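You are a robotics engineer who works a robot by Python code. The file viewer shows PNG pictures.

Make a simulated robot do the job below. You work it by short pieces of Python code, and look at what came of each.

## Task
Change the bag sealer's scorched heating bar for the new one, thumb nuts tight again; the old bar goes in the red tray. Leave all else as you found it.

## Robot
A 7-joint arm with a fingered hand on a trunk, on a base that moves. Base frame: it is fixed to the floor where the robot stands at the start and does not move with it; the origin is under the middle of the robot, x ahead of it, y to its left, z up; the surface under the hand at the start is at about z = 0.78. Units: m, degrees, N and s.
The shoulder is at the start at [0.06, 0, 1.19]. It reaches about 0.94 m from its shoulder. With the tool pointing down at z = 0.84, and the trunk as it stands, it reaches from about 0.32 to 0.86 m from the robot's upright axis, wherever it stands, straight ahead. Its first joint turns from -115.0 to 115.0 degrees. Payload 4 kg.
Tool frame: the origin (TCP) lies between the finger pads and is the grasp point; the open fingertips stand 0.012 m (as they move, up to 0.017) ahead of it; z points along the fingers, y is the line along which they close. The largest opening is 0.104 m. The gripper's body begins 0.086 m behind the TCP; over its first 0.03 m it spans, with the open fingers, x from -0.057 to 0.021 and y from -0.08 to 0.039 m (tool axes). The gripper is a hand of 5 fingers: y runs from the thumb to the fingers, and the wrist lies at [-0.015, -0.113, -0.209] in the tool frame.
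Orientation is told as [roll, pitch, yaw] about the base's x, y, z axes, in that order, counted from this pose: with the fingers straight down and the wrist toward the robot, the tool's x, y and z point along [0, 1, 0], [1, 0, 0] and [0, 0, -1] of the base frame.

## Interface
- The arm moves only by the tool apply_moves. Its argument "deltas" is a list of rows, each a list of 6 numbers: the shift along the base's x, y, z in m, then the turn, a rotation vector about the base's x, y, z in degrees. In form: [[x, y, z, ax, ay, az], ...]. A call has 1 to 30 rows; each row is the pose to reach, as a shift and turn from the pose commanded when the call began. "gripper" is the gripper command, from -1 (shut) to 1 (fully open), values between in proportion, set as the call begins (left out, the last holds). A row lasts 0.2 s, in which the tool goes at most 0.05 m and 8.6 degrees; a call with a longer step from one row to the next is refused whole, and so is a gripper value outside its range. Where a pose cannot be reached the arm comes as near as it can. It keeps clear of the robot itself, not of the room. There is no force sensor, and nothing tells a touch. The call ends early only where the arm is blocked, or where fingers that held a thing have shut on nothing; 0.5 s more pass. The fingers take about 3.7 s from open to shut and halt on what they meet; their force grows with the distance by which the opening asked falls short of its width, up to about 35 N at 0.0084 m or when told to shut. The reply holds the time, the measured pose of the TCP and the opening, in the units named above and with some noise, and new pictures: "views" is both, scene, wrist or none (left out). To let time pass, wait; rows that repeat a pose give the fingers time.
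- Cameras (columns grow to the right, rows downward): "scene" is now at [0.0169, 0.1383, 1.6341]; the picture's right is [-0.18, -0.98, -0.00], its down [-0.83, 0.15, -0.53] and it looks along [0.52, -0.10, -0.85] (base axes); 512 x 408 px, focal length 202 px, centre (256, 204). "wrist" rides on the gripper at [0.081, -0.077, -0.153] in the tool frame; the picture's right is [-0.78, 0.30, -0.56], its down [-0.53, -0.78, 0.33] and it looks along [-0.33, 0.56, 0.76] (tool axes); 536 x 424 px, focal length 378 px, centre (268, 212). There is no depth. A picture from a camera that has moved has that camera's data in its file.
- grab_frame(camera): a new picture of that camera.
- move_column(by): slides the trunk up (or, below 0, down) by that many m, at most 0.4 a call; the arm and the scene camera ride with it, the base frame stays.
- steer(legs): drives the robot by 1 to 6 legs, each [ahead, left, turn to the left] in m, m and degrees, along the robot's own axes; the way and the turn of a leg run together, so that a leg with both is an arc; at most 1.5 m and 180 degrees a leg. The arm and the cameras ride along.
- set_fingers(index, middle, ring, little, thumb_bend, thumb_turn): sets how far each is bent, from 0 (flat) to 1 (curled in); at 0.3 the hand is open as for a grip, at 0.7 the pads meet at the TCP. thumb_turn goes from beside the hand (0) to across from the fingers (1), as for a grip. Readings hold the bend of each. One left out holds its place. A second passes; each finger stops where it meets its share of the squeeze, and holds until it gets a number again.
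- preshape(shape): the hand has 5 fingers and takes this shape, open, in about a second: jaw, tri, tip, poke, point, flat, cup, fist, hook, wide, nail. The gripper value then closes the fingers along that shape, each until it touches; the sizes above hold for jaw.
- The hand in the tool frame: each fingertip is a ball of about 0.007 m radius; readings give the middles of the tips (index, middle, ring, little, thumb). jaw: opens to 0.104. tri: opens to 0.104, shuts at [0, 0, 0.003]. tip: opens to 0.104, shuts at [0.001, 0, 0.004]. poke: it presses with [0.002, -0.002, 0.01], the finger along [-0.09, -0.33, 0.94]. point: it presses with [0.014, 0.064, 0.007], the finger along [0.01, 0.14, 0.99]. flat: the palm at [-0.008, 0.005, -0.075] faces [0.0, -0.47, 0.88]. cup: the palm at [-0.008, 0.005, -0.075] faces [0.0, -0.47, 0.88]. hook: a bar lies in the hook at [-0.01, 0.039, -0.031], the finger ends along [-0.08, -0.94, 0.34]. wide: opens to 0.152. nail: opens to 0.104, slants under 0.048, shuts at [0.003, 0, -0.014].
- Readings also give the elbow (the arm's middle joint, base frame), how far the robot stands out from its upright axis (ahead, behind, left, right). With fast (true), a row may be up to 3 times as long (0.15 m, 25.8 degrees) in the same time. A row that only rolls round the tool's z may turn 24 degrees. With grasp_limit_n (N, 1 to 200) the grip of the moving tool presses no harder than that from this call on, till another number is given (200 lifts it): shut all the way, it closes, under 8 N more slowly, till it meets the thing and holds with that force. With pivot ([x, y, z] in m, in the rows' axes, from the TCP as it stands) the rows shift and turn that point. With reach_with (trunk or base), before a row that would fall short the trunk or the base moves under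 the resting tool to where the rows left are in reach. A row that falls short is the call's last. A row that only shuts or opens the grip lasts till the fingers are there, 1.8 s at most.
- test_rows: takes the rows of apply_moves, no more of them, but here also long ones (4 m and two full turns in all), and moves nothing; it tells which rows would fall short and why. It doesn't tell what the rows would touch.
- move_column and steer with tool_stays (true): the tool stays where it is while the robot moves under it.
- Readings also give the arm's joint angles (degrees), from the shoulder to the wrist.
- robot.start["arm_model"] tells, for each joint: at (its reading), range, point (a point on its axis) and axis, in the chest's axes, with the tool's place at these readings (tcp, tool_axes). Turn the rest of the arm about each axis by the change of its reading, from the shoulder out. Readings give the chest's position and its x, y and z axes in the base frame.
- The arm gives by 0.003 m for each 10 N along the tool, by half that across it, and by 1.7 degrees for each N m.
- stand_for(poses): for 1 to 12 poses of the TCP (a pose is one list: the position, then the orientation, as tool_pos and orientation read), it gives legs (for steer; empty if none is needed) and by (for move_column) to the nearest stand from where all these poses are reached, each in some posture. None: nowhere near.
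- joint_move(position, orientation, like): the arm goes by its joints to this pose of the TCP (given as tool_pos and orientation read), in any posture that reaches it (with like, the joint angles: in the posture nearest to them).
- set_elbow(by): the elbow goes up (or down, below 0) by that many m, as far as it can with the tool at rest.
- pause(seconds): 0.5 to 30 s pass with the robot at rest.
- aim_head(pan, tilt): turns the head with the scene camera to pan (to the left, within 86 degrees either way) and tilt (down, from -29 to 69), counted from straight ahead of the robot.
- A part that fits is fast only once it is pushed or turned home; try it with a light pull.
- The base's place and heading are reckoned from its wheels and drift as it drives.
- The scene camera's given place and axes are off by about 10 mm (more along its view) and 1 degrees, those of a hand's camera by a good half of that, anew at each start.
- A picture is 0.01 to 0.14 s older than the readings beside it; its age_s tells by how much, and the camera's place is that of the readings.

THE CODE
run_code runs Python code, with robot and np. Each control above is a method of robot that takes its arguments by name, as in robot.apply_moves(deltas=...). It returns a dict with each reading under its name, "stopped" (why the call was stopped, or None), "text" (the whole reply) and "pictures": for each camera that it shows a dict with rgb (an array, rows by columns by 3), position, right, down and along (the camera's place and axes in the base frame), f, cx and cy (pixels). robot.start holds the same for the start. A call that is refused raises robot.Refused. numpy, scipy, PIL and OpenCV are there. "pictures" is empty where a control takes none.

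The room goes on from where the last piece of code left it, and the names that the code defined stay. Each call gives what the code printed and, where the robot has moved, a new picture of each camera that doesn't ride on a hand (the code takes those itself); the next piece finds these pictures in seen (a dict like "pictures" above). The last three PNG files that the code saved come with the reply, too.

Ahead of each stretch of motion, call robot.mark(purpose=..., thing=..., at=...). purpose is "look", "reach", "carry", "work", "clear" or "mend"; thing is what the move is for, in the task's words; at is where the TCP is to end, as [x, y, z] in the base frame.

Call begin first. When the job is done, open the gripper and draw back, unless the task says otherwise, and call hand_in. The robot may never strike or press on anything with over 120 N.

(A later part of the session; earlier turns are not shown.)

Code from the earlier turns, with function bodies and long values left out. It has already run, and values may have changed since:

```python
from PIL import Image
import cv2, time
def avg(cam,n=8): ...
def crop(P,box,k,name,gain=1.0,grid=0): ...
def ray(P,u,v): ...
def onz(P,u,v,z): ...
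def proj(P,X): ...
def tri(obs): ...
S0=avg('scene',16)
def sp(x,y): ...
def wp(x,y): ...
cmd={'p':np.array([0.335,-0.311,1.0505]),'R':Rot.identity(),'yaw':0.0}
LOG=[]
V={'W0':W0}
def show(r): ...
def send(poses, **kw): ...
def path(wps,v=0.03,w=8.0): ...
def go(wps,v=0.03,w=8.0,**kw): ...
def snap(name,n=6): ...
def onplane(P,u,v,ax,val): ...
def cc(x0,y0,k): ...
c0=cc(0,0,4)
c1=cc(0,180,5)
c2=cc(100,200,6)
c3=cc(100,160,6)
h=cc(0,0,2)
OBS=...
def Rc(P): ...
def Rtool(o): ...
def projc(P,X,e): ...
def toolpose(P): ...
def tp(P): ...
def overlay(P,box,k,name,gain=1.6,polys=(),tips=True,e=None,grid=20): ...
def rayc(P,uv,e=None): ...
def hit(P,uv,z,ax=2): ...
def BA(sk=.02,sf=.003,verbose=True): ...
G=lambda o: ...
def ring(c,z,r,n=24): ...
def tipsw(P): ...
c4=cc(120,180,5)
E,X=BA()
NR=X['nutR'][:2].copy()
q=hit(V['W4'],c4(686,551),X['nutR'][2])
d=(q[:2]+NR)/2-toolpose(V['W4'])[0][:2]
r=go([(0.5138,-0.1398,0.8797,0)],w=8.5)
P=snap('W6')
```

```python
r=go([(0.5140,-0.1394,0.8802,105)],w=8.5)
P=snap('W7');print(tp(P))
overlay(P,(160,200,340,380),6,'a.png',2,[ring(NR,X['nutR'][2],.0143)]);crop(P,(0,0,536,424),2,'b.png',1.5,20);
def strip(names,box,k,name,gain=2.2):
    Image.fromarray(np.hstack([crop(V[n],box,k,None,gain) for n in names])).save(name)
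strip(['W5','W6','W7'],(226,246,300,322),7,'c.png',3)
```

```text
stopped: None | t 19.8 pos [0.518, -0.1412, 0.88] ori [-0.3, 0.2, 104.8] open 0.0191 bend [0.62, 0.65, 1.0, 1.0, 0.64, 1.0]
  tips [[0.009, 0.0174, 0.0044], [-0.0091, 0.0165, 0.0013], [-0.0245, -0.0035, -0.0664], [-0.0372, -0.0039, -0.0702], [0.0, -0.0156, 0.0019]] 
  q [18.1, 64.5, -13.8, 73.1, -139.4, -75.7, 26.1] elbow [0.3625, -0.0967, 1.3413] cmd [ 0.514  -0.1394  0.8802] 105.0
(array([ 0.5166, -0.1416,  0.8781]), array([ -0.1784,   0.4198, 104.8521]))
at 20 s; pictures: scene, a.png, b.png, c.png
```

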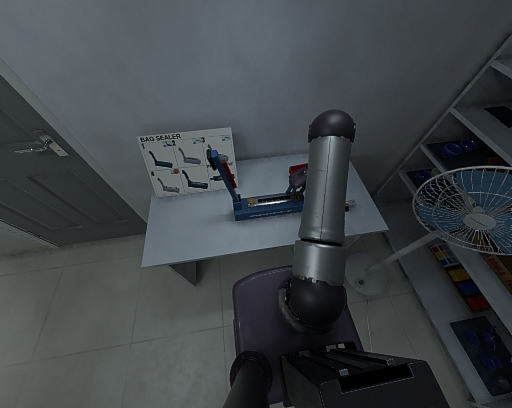

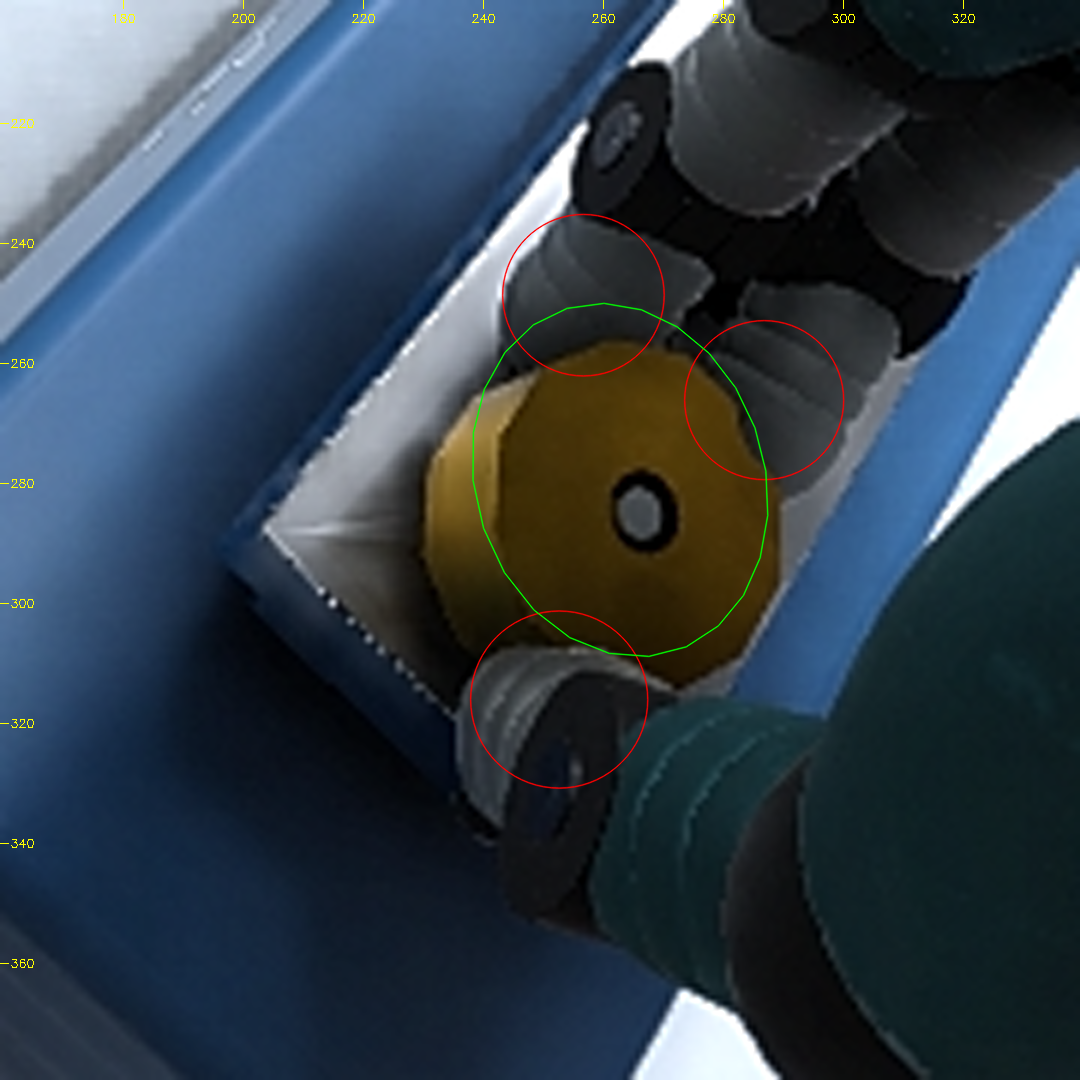

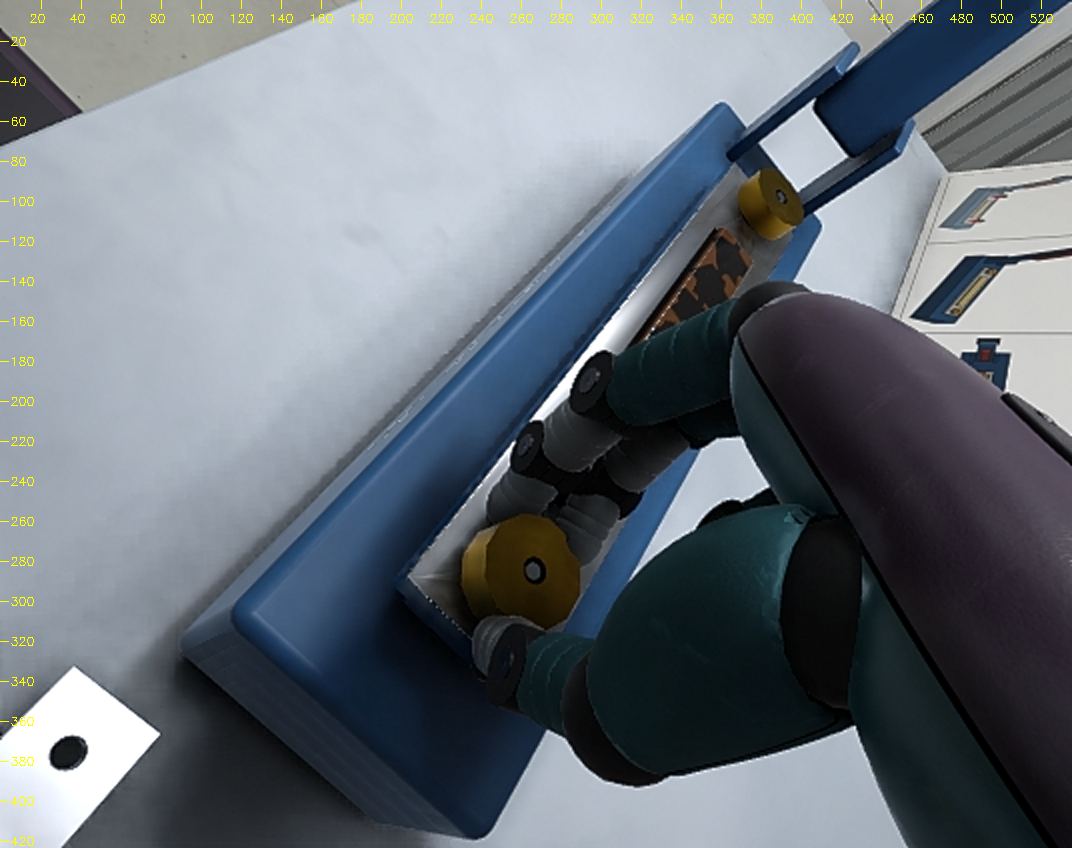

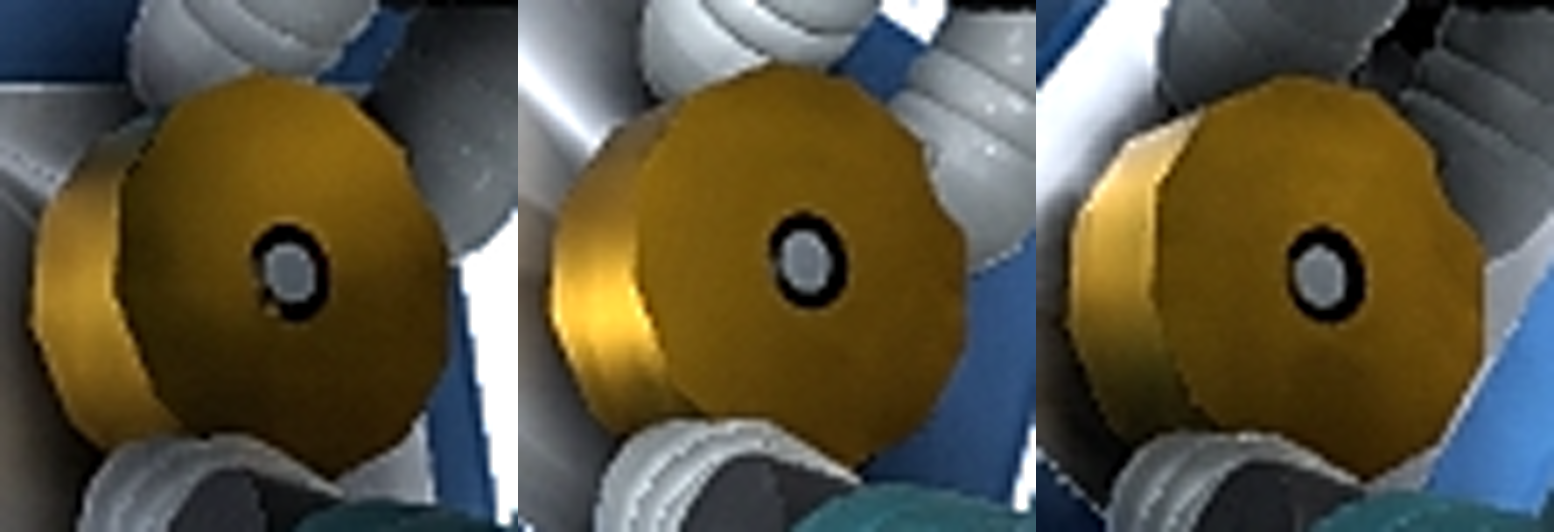

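```python
S1=avg('scene',10)
print(S0['position'],S1['position'],S0['along'],S1['along'])
def shift(Pa,Pb,box):
    a=Pa['rgb'][box[1]:box[3],box[0]:box[2]].mean(2).astype(np.float32);b=Pb['rgb'].mean(2).astype(np.float32)
    M=np.float32([[1,0,box[0]],[0,1,box[1]]])
    c,M=cv2.findTransformECC(a,b,M,cv2.MOTION_TRANSLATION,(3,100,1e-6),None,3)
    return round(c,3),M[:,2]-np.array(box[:2])
for n,b in {'card':(140,130,200,195),'table corner':(132,245,200,280),'sealer L':(232,195,262,222),'sealer M':(258,203,290,218)}.items(): print(n,shift(S0,S1,b))
for c,y,r in LOG: print(np.array(r['tool_pos'])-c,y,r['robot x, y, heading'],r['chest position'])
def intool(P,uv,zt):
    o,d=rayc(P,uv);p,R=toolpose(P);o=R.T@(o-p);d=R.T@d;return o+d*(zt-o[2])/d[2]
c6=cc(160,200,6)
for n,uv in [('W5',c6(645,509)),('W6',c6(644,499)),('W7',c6(644,511))]:
    print(n,[intool(V[n],uv,z) for z in (0,-.002,-.004)])
print('hole',hit(V['W7'],h(68,752),X['holeL'][2]),X['holeL'],'frFR',hit(V['W7'],c6(262,530),X['frFR'][2]),X['frFR'])
print('W6 win',hit(V['W6'],c6(203,476),X['frFR'][2]),X['winFR'])
print('W5 fr',hit(V['W5'],c6(308,350),X['frFR'][2]),X['frBR'])
print('nutL',hit(V['W7'],h(781,197),X['nutR'][2]))
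crop(V['W7'],(330,10,536,200),6,'a.png',1.6,20);
```

```text
[0.0169 0.1383 1.6341] [0.0212 0.1386 1.6341] [ 0.5233 -0.0953 -0.8468] [ 0.5211 -0.0953 -0.8482]
card (0.997, array([-0.1453,  0.0849]))
table corner (0.999, array([0.0191, 0.3808]))
sealer L (0.983, array([0.2726, 0.192 ]))
sealer M (0.956, array([2.5377, 0.1429]))
[ 0.0003  0.0007 -0.0031] -35.0 [0.0006, -0.0019, -0.4] [0.002, -0.0001, 1.1904]
[ 0.0008  0.0035 -0.0016] -80.0 [0.0006, -0.0019, -0.4] [0.0018, 0.0008, 1.1895]
[ 0.0006  0.0024 -0.0006] -120.0 [0.0006, -0.0019, -0.4] [0.0022, 0.001, 1.1894]
[ 0.0002  0.0013 -0.0012] -120.0 [0.0006, -0.0019, -0.4] [0.0023, 0.0009, 1.1894]
[ 0.0009 -0.0006  0.    ] -120.0 [0.0006, -0.0019, -0.4] [0.0022, 0.0008, 1.1895]
[ 0.0016  0.0011 -0.0015] -120.0 [0.0006, -0.0019, -0.4] [0.0025, 0.0011, 1.19]
[-0.0004 -0.0015 -0.0002] 0.0 [0.0006, -0.0019, -0.4] [0.0018, 0.0005, 1.19]
[ 0.004  -0.0018 -0.0002] 105.0 [0.0006, -0.0019, -0.4] [0.0045, -0.001, 1.1904]
W5 [array([-0.0009,  0.0011,  0.    ]), array([ 0.0002,  0.0001, -0.002 ]), array([ 0.0012, -0.0009, -0.004 ])]
W6 [array([-0.0005,  0.0018,  0.    ]), array([ 0.0006,  0.0008, -0.002 ]), array([ 0.0016, -0.0002, -0.004 ])]
W7 [array([-0.0008,  0.0009,  0.    ]), array([ 0.0002, -0.0001, -0.002 ]), array([ 0.0013, -0.0011, -0.004 ])]
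hole [ 0.4729 -0.2221  0.8008] [ 0.4706 -0.22    0.8008] frFR [ 0.4969 -0.1577  0.8631] [ 0.493  -0.1563  0.8631]
W6 win [ 0.5053 -0.1118  0.8631] [ 0.5032 -0.1099  0.8641]
W5 fr [ 0.5336 -0.1555  0.8631] [ 0.5348 -0.1563  0.863 ]
nutL [0.516  0.0694 0.8782]
at 20 s; pictures: a.png
```

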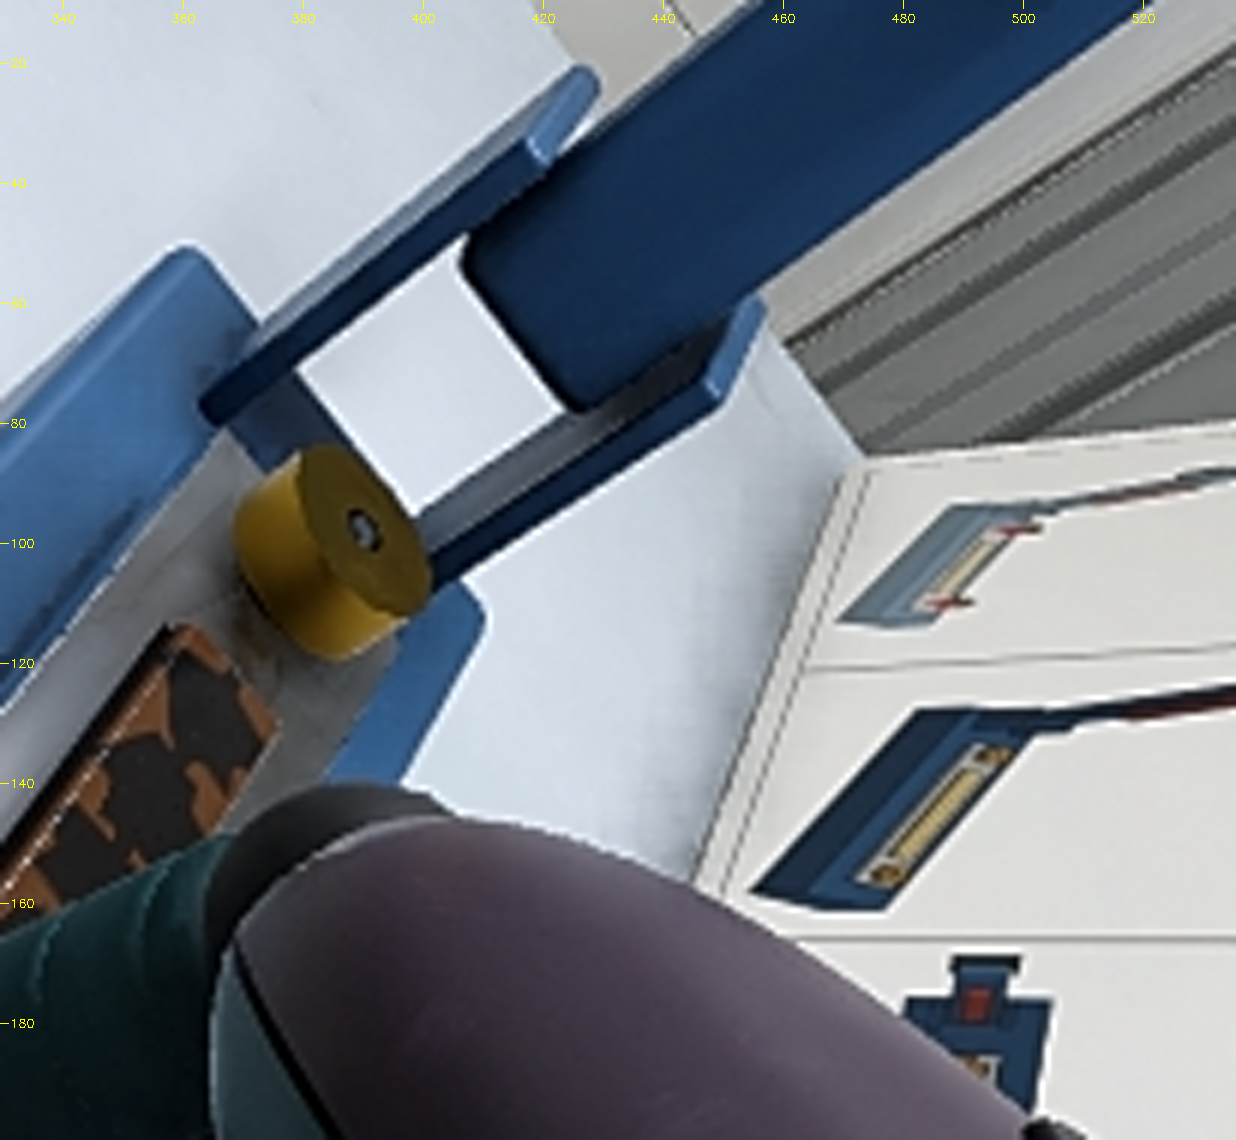

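```python
r=go([(0.5140,-0.1394,0.8802,185)],w=8.5)
P=snap('W8');print(tp(P))
r=go([(0.5140,-0.1394,0.8804,240)],w=8.5)
P=snap('W9');print(tp(P))
overlay(P,(160,200,340,380),6,'a.png',2,[ring(NR,X['nutR'][2],.0143)]);crop(V['W8'],(0,0,536,424),2,'b.png',1.5,20);
strip(['W7','W8','W9'],(226,246,300,322),7,'c.png',3)
```

```text
stopped: None | t 22.5 pos [0.516, -0.1367, 0.8788] ori [-0.1, 0.1, -174.9] open 0.0199 bend [0.62, 0.67, 1.0, 1.0, 0.63, 1.0]
  tips [[0.009, 0.0174, 0.0044], [-0.0088, 0.015, 0.0002], [-0.0245, -0.0035, -0.0664], [-0.0372, -0.0039, -0.0702], [0.0015, -0.0164, 0.0034]] 
  q [-12.5, 76.2, -46.4, 66.9, -148.9, -87.1, -36.4] elbow [0.3923, 0.0734, 1.2743] cmd [ 0.514  -0.1394  0.8802] 185.0
(array([ 0.5151, -0.1372,  0.8789]), array([  -0.0082,    0.1463, -174.857 ]))
stopped: None | t 24.4 pos [0.5137, -0.1384, 0.8796] ori [0.0, -0.3, -120.1] open 0.0199 bend [0.62, 0.67, 1.0, 1.0, 0.63, 1.0]
  tips [[0.0093, 0.0173, 0.0045], [-0.0088, 0.015, 0.0002], [-0.0245, -0.0035, -0.0664], [-0.0372, -0.0039, -0.0702], [0.0017, -0.0168, 0.0031]] 
  q [-34.8, 80.6, -62.5, 87.4, -144.0, -58.7, -86.3] elbow [0.3421, 0.1972, 1.2485] cmd [ 0.514  -0.1394  0.8804] 240.0
(array([ 0.5119, -0.1387,  0.8789]), array([   0.0396,   -0.1198, -120.012 ]))
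at 24 s; pictures: scene, a.png, b.png, c.png
```

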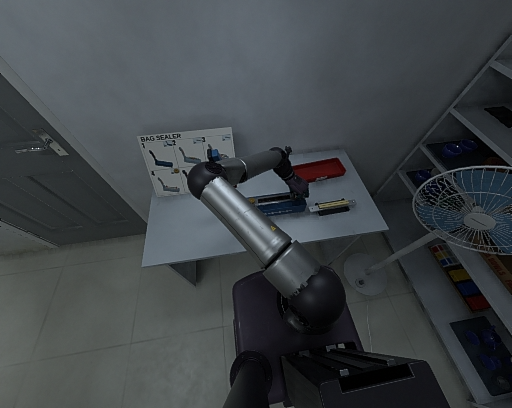

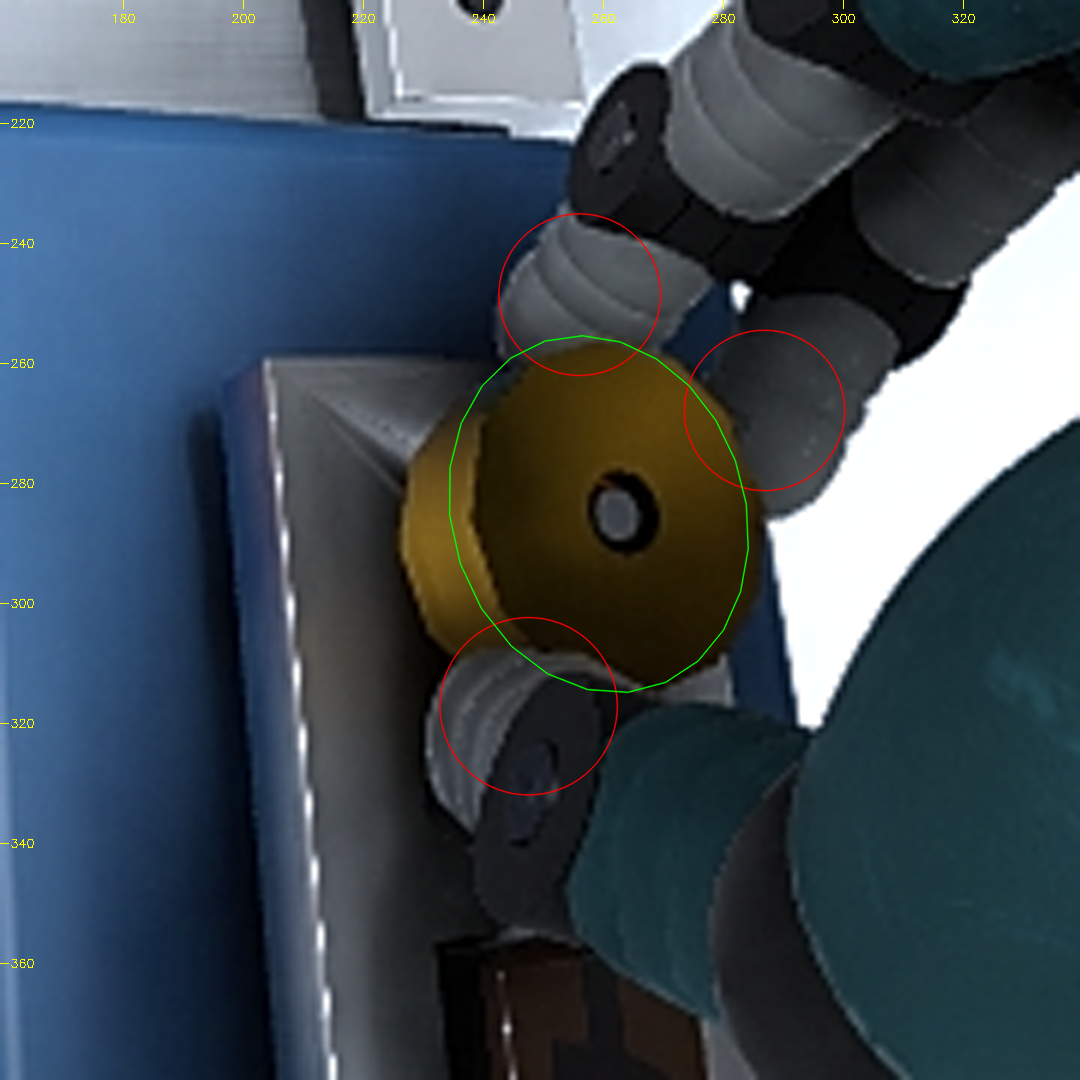

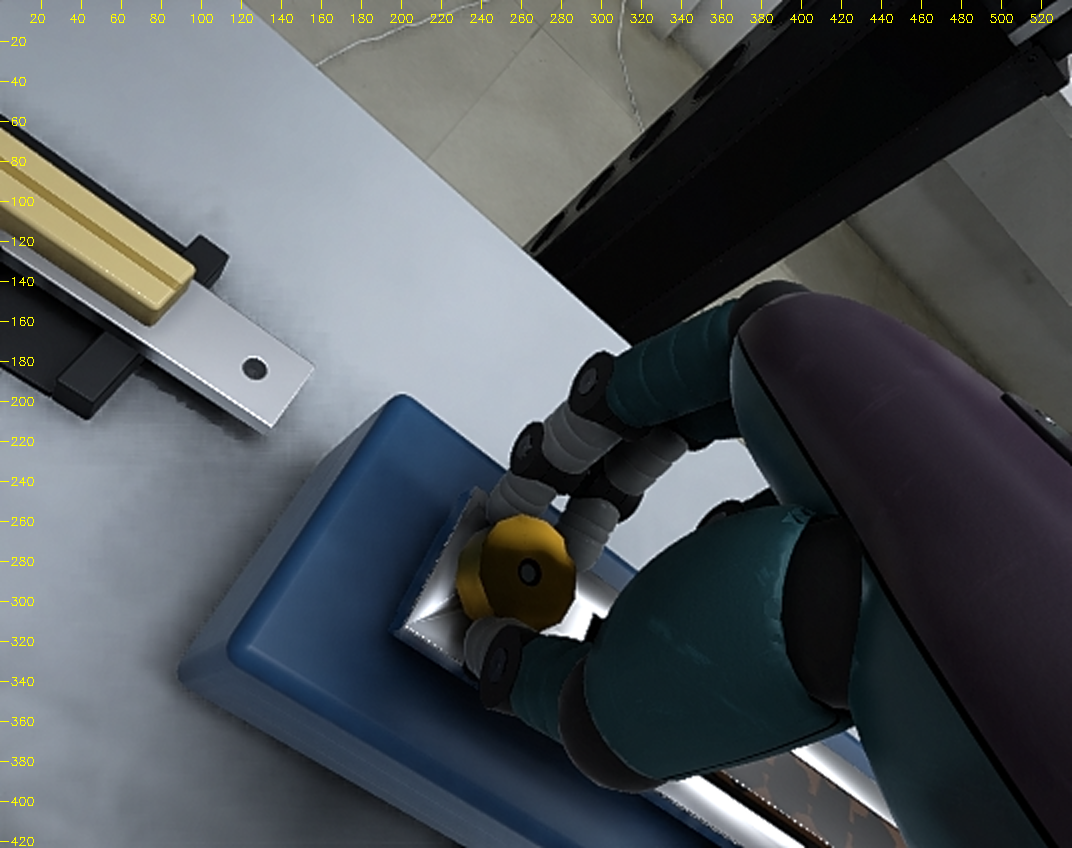

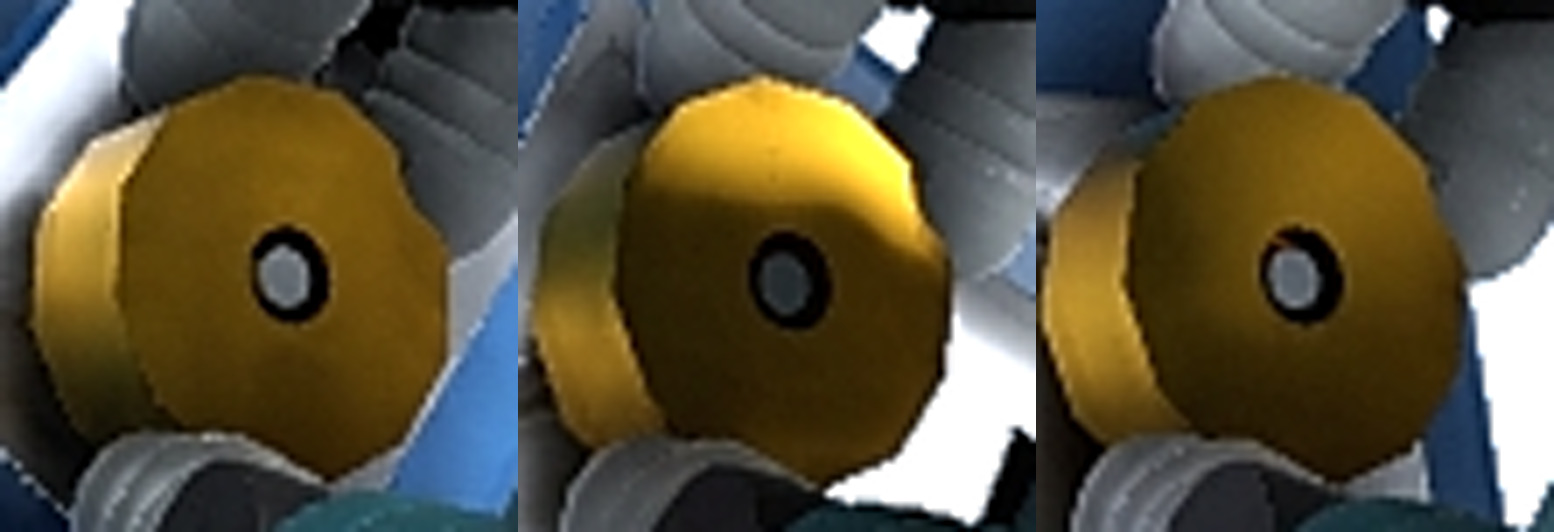

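```python
r=go([(0.5140,-0.1394,0.8834,240)])
P=snap('W10');print(tp(P))
strip(['W5','W9','W10'],(196,236,300,332),5,'c.png',3)
```

```text
stopped: None | t 25.1 pos [0.5128, -0.1383, 0.8804] ori [-0.1, -0.3, -120.1] open 0.0188 bend [0.62, 0.66, 1.0, 1.0, 0.64, 1.0]
  tips [[0.0093, 0.0173, 0.0045], [-0.0091, 0.0153, 0.0007], [-0.0245, -0.0035, -0.0664], [-0.0372, -0.0039, -0.0702], [0.0011, -0.0169, 0.0036]] 
  q [-34.9, 80.6, -62.6, 87.4, -144.1, -58.9, -86.3] elbow [0.3437, 0.1983, 1.2468] cmd [ 0.514  -0.1394  0.8834] 240.0
(array([ 0.5137, -0.1387,  0.8798]), array([  -0.0151,   -0.0628, -120.0594]))
at 25 s; pictures: scene, c.png
```

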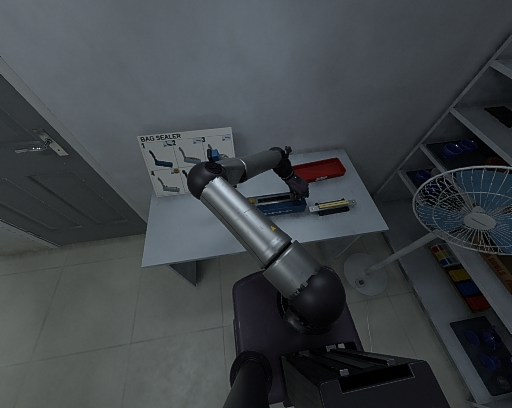

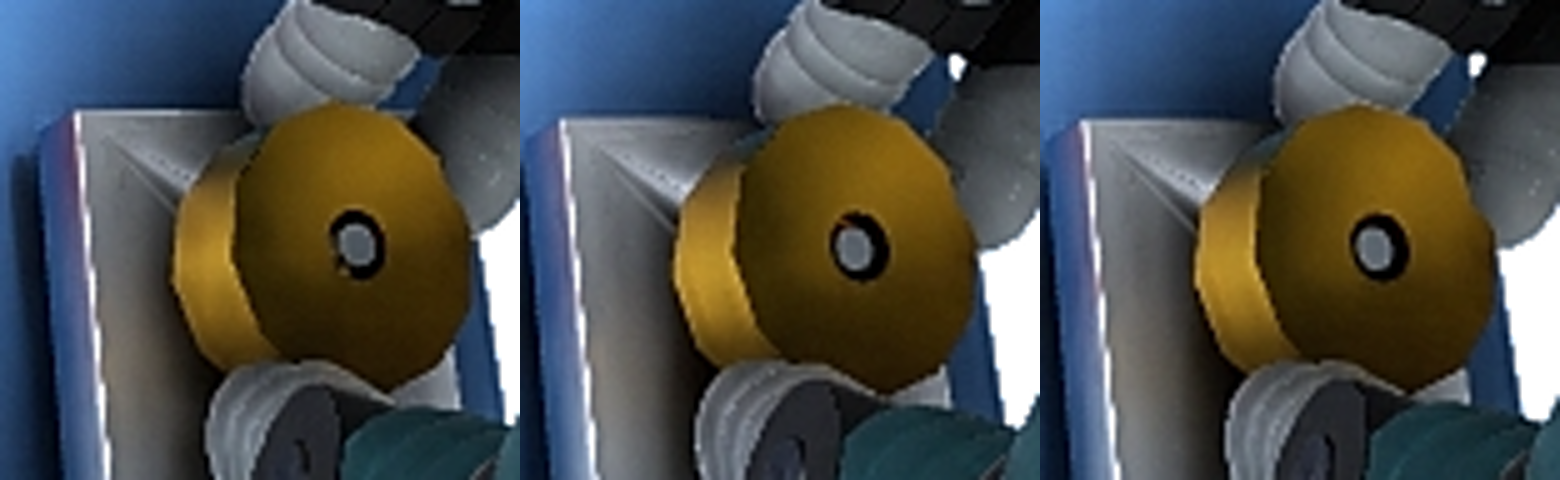

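```python
def grip(g,**kw):
    r=send([(*cmd['p'],cmd['yaw'])],gripper=g,**kw);show(r);return r
robot.mark(purpose='work',thing='right thumb nut',at=[0.514,-0.139,0.880])
grip(G(.05))
r=go([(0.5140,-0.1394,0.8834,-104)],w=16)
r=go([(0.5138,-0.1396,0.8795,-120)],w=8.5)
P=snap('W11');print(tp(P))
overlay(P,(160,200,340,380),6,'a.png',2,[ring(NR,X['nutR'][2]+.0014,.0143)]);
```

```text
stopped: None | t 26.8 pos [0.5143, -0.1388, 0.8828] ori [-0.1, 0.2, -120.0] open 0.0502 bend [0.51, 0.51, 0.95, 0.96, 0.5, 1.0]
  tips [[0.0086, 0.0318, 0.0044], [-0.0087, 0.0319, 0.0035], [-0.0251, -0.0068, -0.0558], [-0.0367, -0.0076, -0.0626], [-0.001, -0.0331, 0.0032]] 
  q [-34.8, 80.3, -62.8, 87.3, -144.0, -59.1, -86.6] elbow [0.3427, 0.1967, 1.2467] cmd [ 0.514  -0.1394  0.8834] 240.0
stopped: None | t 31.8 pos [0.513, -0.1373, 0.8849] ori [0.1, -0.1, -104.0] open 0.0503 bend [0.51, 0.51, 0.95, 0.96, 0.5, 1.0]
  tips [[0.0075, 0.0318, 0.004], [-0.0091, 0.0318, 0.0029], [-0.0251, -0.0068, -0.0558], [-0.0367, -0.0076, -0.0626], [-0.001, -0.0331, 0.0032]] 
  q [-19.6, 59.9, -30.9, 94.6, -14.3, 40.6, 116.4] elbow [0.3441, 0.1013, 1.3657] cmd [ 0.514  -0.1394  0.8834] -104.0
stopped: None | t 32.8 pos [0.513, -0.1387, 0.8836] ori [0.1, 0.5, -119.9] open 0.0512 bend [0.51, 0.51, 0.95, 0.96, 0.5, 1.0]
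  tips [[0.0075, 0.0318, 0.004], [-0.0091, 0.0318, 0.0029], [-0.0251, -0.0068, -0.0558], [-0.0367, -0.0076, -0.0626], [-0.0021, -0.0324, 0.0008]] 
  q [-16.8, 62.2, -30.3, 87.7, -6.8, 52.0, 122.2] elbow [0.3566, 0.0915, 1.3504] cmd [ 0.5138 -0.1396  0.8795] -120.0
(array([ 0.5134, -0.1402,  0.8819]), array([   0.1969,    0.4874, -119.8161]))
at 33 s; pictures: scene, a.png
```

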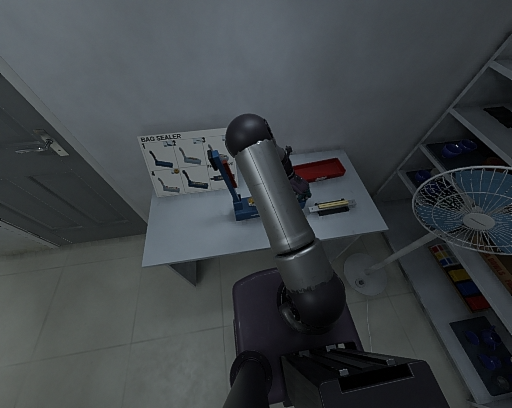

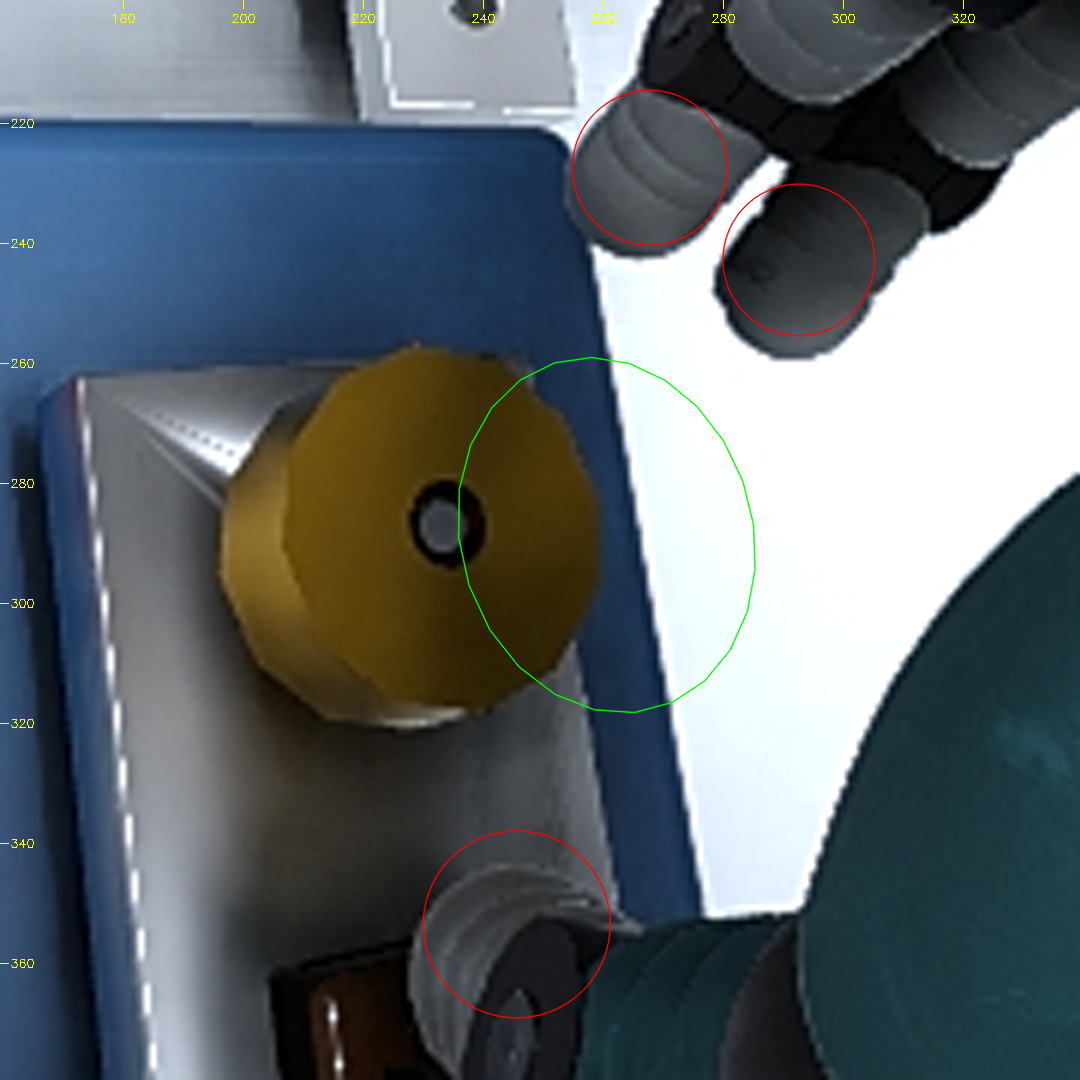

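```python
S2=avg('scene',10)
Image.fromarray(np.vstack([crop(S0,(190,130,365,230),6,None,1.6,10),crop(S2,(190,130,365,230),6,None,1.6,10)])).save('a.png')
P=V['W11']
print('nut',hit(P,c6(447,523),.8805),'frBR',hit(P,c6(79,379),.8645),'winBR',hit(P,c6(272,975),.8645),'barBL',hit(P,c6(393,103),.801))
P=V['W9']
print('nut',hit(P,c6(624,512),.8805),'frBR',hit(P,c6(265,362),.8645),'winBR',hit(P,c6(437,950),.8645),'barBL',hit(P,c6(401,97),.801))
crop(V['W11'],(0,0,536,424),2,'b.png',1.6,20)
# ridge height of the new bar
def tric(obs):
    A=np.zeros((3,3));b=np.zeros(3);R=[rayc(V[n],uv) for n,uv in obs]
    for o,d in R:
        M=np.eye(3)-np.outer(d,d);A+=M;b+=M@o
    X=np.linalg.solve(A,b)
    return X,[round(float(np.linalg.norm(np.cross(X-o,d))),4) for o,d in R]
print('ridge top mid L end',tric([('W1',c1(1133,549)),('W2',c2(920,257)),('W3',c3(724,76)),('W0',c0(572,763))]))
print('ridge top mid R end',tric([('W1',h(663,542)),('W2',h(609,301)),('W3',h(403,67)),('W0',c0(1007,1016))]))
```

```text
nut [ 0.5298 -0.1404  0.8805] frBR [ 0.5524 -0.1553  0.8645] winBR [ 0.5395 -0.1096  0.8645] barBL [ 0.4861 -0.205   0.801 ]
nut [ 0.5138 -0.1388  0.8805] frBR [ 0.536  -0.1548  0.8645] winBR [ 0.5255 -0.1083  0.8645] barBL [ 0.4837 -0.2041  0.801 ]
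ridge top mid L end (array([ 0.4711, -0.2501,  0.8151]), [0.0008, 0.0006, 0.0001, 0.0003])
ridge top mid R end (array([ 0.4767, -0.3995,  0.8144]), [0.002, 0.0021, 0.0006, 0.0007])
at 33 s; pictures: a.png, b.png
```

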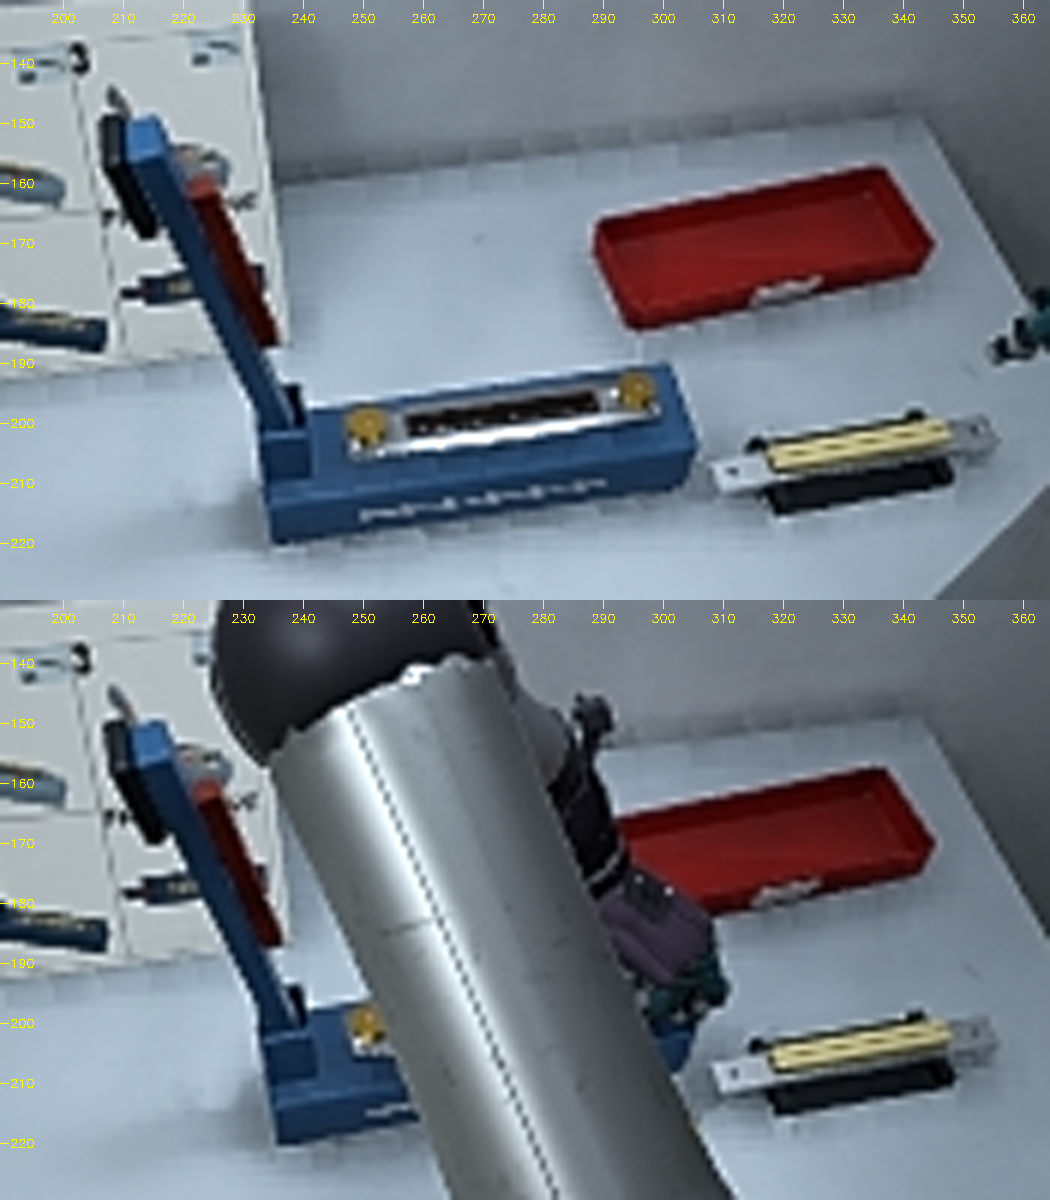

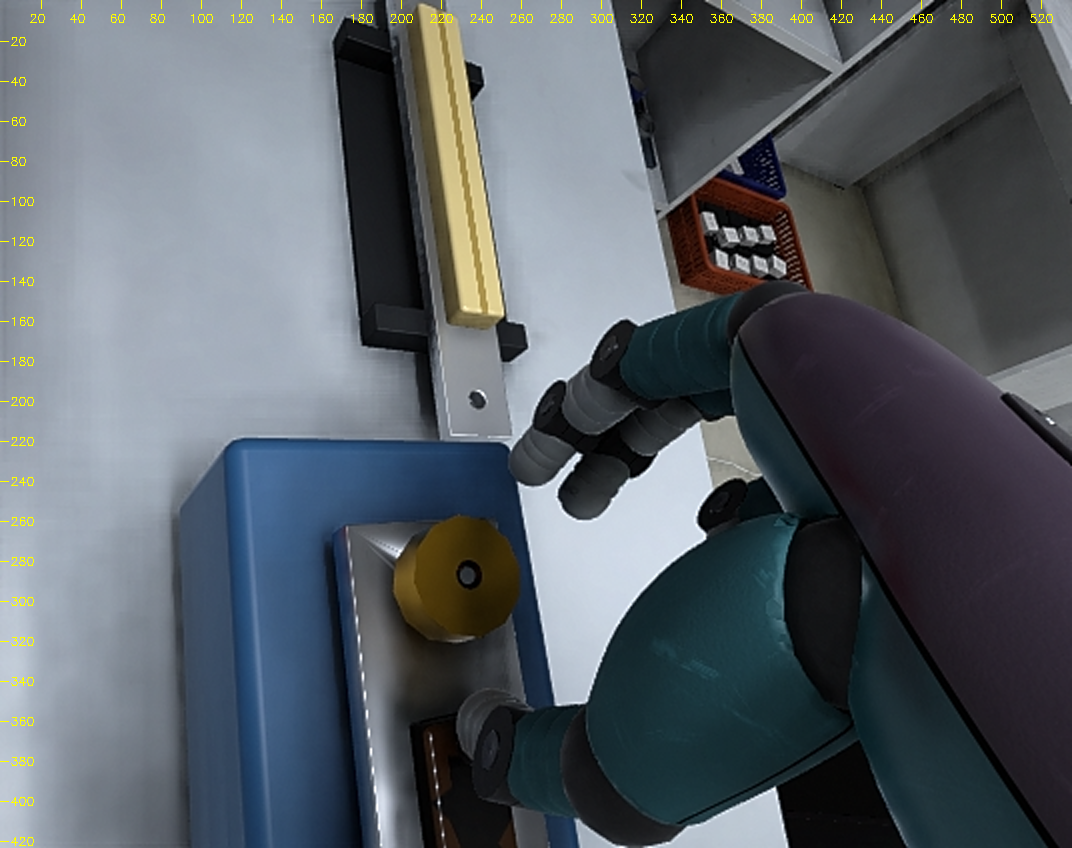

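```python
robot.mark(purpose='mend',thing='right thumb nut',at=[0.528,-0.140,0.889])
r=go([(0.515,-0.1396,0.890,-120),(0.5285,-0.140,0.890,-138)],v=.008,w=8.5)
P=snap('W12');print(tp(P))
def findnut(P,c,z,r=.0141,dbg=False):
    # dark ring of the bore near the expected place
    uv=projc(P,[c[0],c[1],z],E);a=P['rgb'];
    br=((a[...,0]-a[...,2])>0.45*a[...,0])&(a[...,1]>0.55*a[...,0])&(a[...,0]>12)
    br=br.astype(np.uint8)
    n,lab,st,cen=cv2.connectedComponentsWithStats(1-br,connectivity=4)
    c_=[(np.linalg.norm(cen[i]-uv),i) for i in range(1,n) if 25<st[i,4]<260 and .5<st[i,2]/st[i,3]<1.6 and st[i,4]>.5*st[i,2]*st[i,3]]
    if not c_: return None
    d,i=min(c_)
    if dbg: print('bore',cen[i],st[i],d)
    return cen[i]
uv=findnut(P,(.5285,-.14),.881,dbg=True);q=hit(P,uv,.881);print(q,q-toolpose(P)[0])
overlay(P,(160,180,340,380),6,'a.png',2,[ring(q,.881,.0141)]);
```

```text
stopped: None | t 34.4 pos [0.5269, -0.1398, 0.8893] ori [0.0, -0.1, -137.8] open 0.0505 bend [0.51, 0.51, 0.95, 0.96, 0.5, 1.0]
  tips [[0.0075, 0.0318, 0.004], [-0.0091, 0.0318, 0.0029], [-0.0251, -0.0068, -0.0558], [-0.0367, -0.0076, -0.0626], [0.0001, -0.0334, 0.0032]] 
  q [-13.3, 65.8, -30.8, 76.8, 0.7, 66.9, 130.5] elbow [0.3722, 0.0732, 1.3362] cmd [ 0.5285 -0.14    0.89  ] -138.0
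(array([ 0.5267, -0.1396,  0.8893]), array([   0.2206,   -0.0514, -137.8122]))
bore [253.0442 291.6903] [248 286  11  13 113] 2.5365584131714054
[ 0.529  -0.1388  0.881 ] [ 0.0022  0.0008 -0.0083]
at 34 s; pictures: scene, a.png
```

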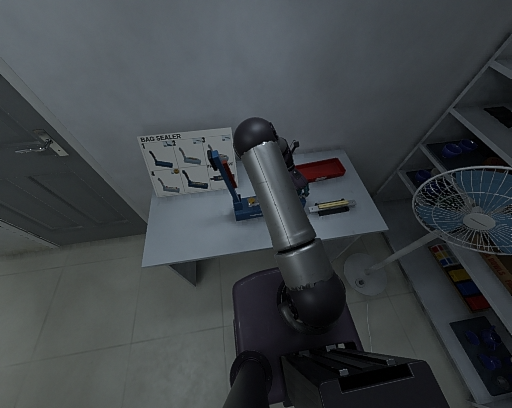

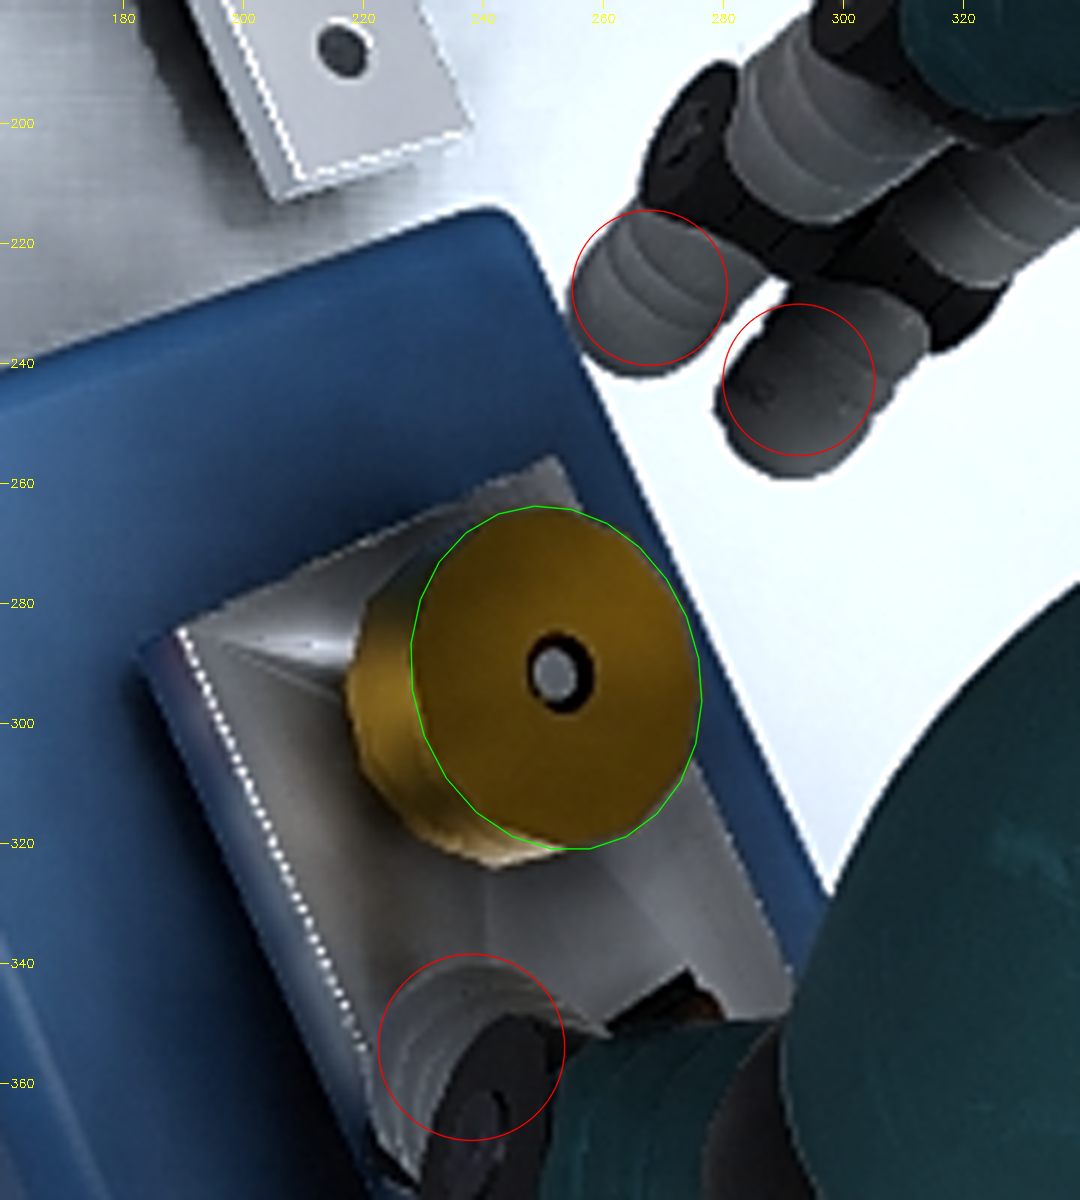

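```python
NR=np.array([.5290,-.1392])
def test(wps,**kw):
    ps=path(wps,.05,20)[:30];rows=[[float(x) for x in [*(q[:3]-cmd['p']),0,0,q[3]-cmd['yaw']]] for q in ps]
    t=robot.test_rows(deltas=rows)['text'].split('\n')[0];print(t);return t.startswith('every')
assert test([(*NR,.880,-138),(*NR,.8815,228)])
robot.mark(purpose='work',thing='right thumb nut',at=[*NR,0.882])
r=go([(NR[0]+.0007,NR[1],0.880,-138)],v=.004,gripper=G(.04))
grip(-1)
P=snap('W13');uv=findnut(P,NR,.881,dbg=True)
assert uv is not None and np.linalg.norm(uv-[266,284])<7
r=go([(*NR,0.8818,228)],w=8.5)
P=snap('W14');uv=findnut(P,NR,.881,dbg=True)
strip(['W13','W14'],(176,200,310,340),5,'c.png',3)
```

```text
every row is in reach
stopped: None | t 35.5 pos [0.5298, -0.1394, 0.8788] ori [0.0, 0.0, -137.8] open 0.0408 bend [0.55, 0.55, 0.95, 0.96, 0.54, 1.0]
  tips [[0.0081, 0.0267, 0.0043], [-0.0087, 0.0271, 0.004], [-0.0253, -0.007, -0.0551], [-0.0367, -0.0076, -0.0626], [0.0005, -0.0283, 0.0032]] 
  q [-12.9, 67.4, -30.5, 75.6, 1.0, 66.6, 130.8] elbow [0.3773, 0.0757, 1.3263] cmd [ 0.5297 -0.1392  0.88  ] -138.0
stopped: None | t 37.3 pos [0.5295, -0.1398, 0.8787] ori [0.0, -0.1, -137.8] open 0.0202 bend [0.63, 0.63, 0.99, 1.0, 0.62, 1.0]
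  tips [[0.0102, 0.0159, 0.0044], [-0.0088, 0.0166, 0.0029], [-0.0246, -0.0072, -0.0618], [-0.0361, -0.0086, -0.0671], [0.0009, -0.0174, 0.0031]] 
  q [-12.9, 67.4, -30.5, 75.6, 1.0, 66.6, 130.8] elbow [0.3755, 0.0742, 1.325] cmd [ 0.5297 -0.1392  0.88  ] -138.0
bore [268.623  286.5246] [263 280  12  14 122] 1.6006890944261427
stopped: None | t 47.3 pos [0.529, -0.1404, 0.8799] ori [-0.4, -0.3, -132.1] open 0.0178 bend [0.63, 0.63, 1.0, 1.0, 0.62, 1.0]
  tips [[0.0088, 0.0158, 0.0044], [-0.0086, 0.0161, 0.0042], [-0.0247, -0.004, -0.0652], [-0.0367, -0.0047, -0.0692], [0.0017, -0.017, 0.0028]] 
  q [-29.7, 82.2, -62.7, 78.0, -144.3, -70.2, -75.7] elbow [0.3622, 0.1702, 1.2383] cmd [ 0.529  -0.1392  0.8818] 228.0
bore [267.9756 286.9756] [263 281  11  13 123] 2.1014159044556755
at 47 s; pictures: scene, c.png
```

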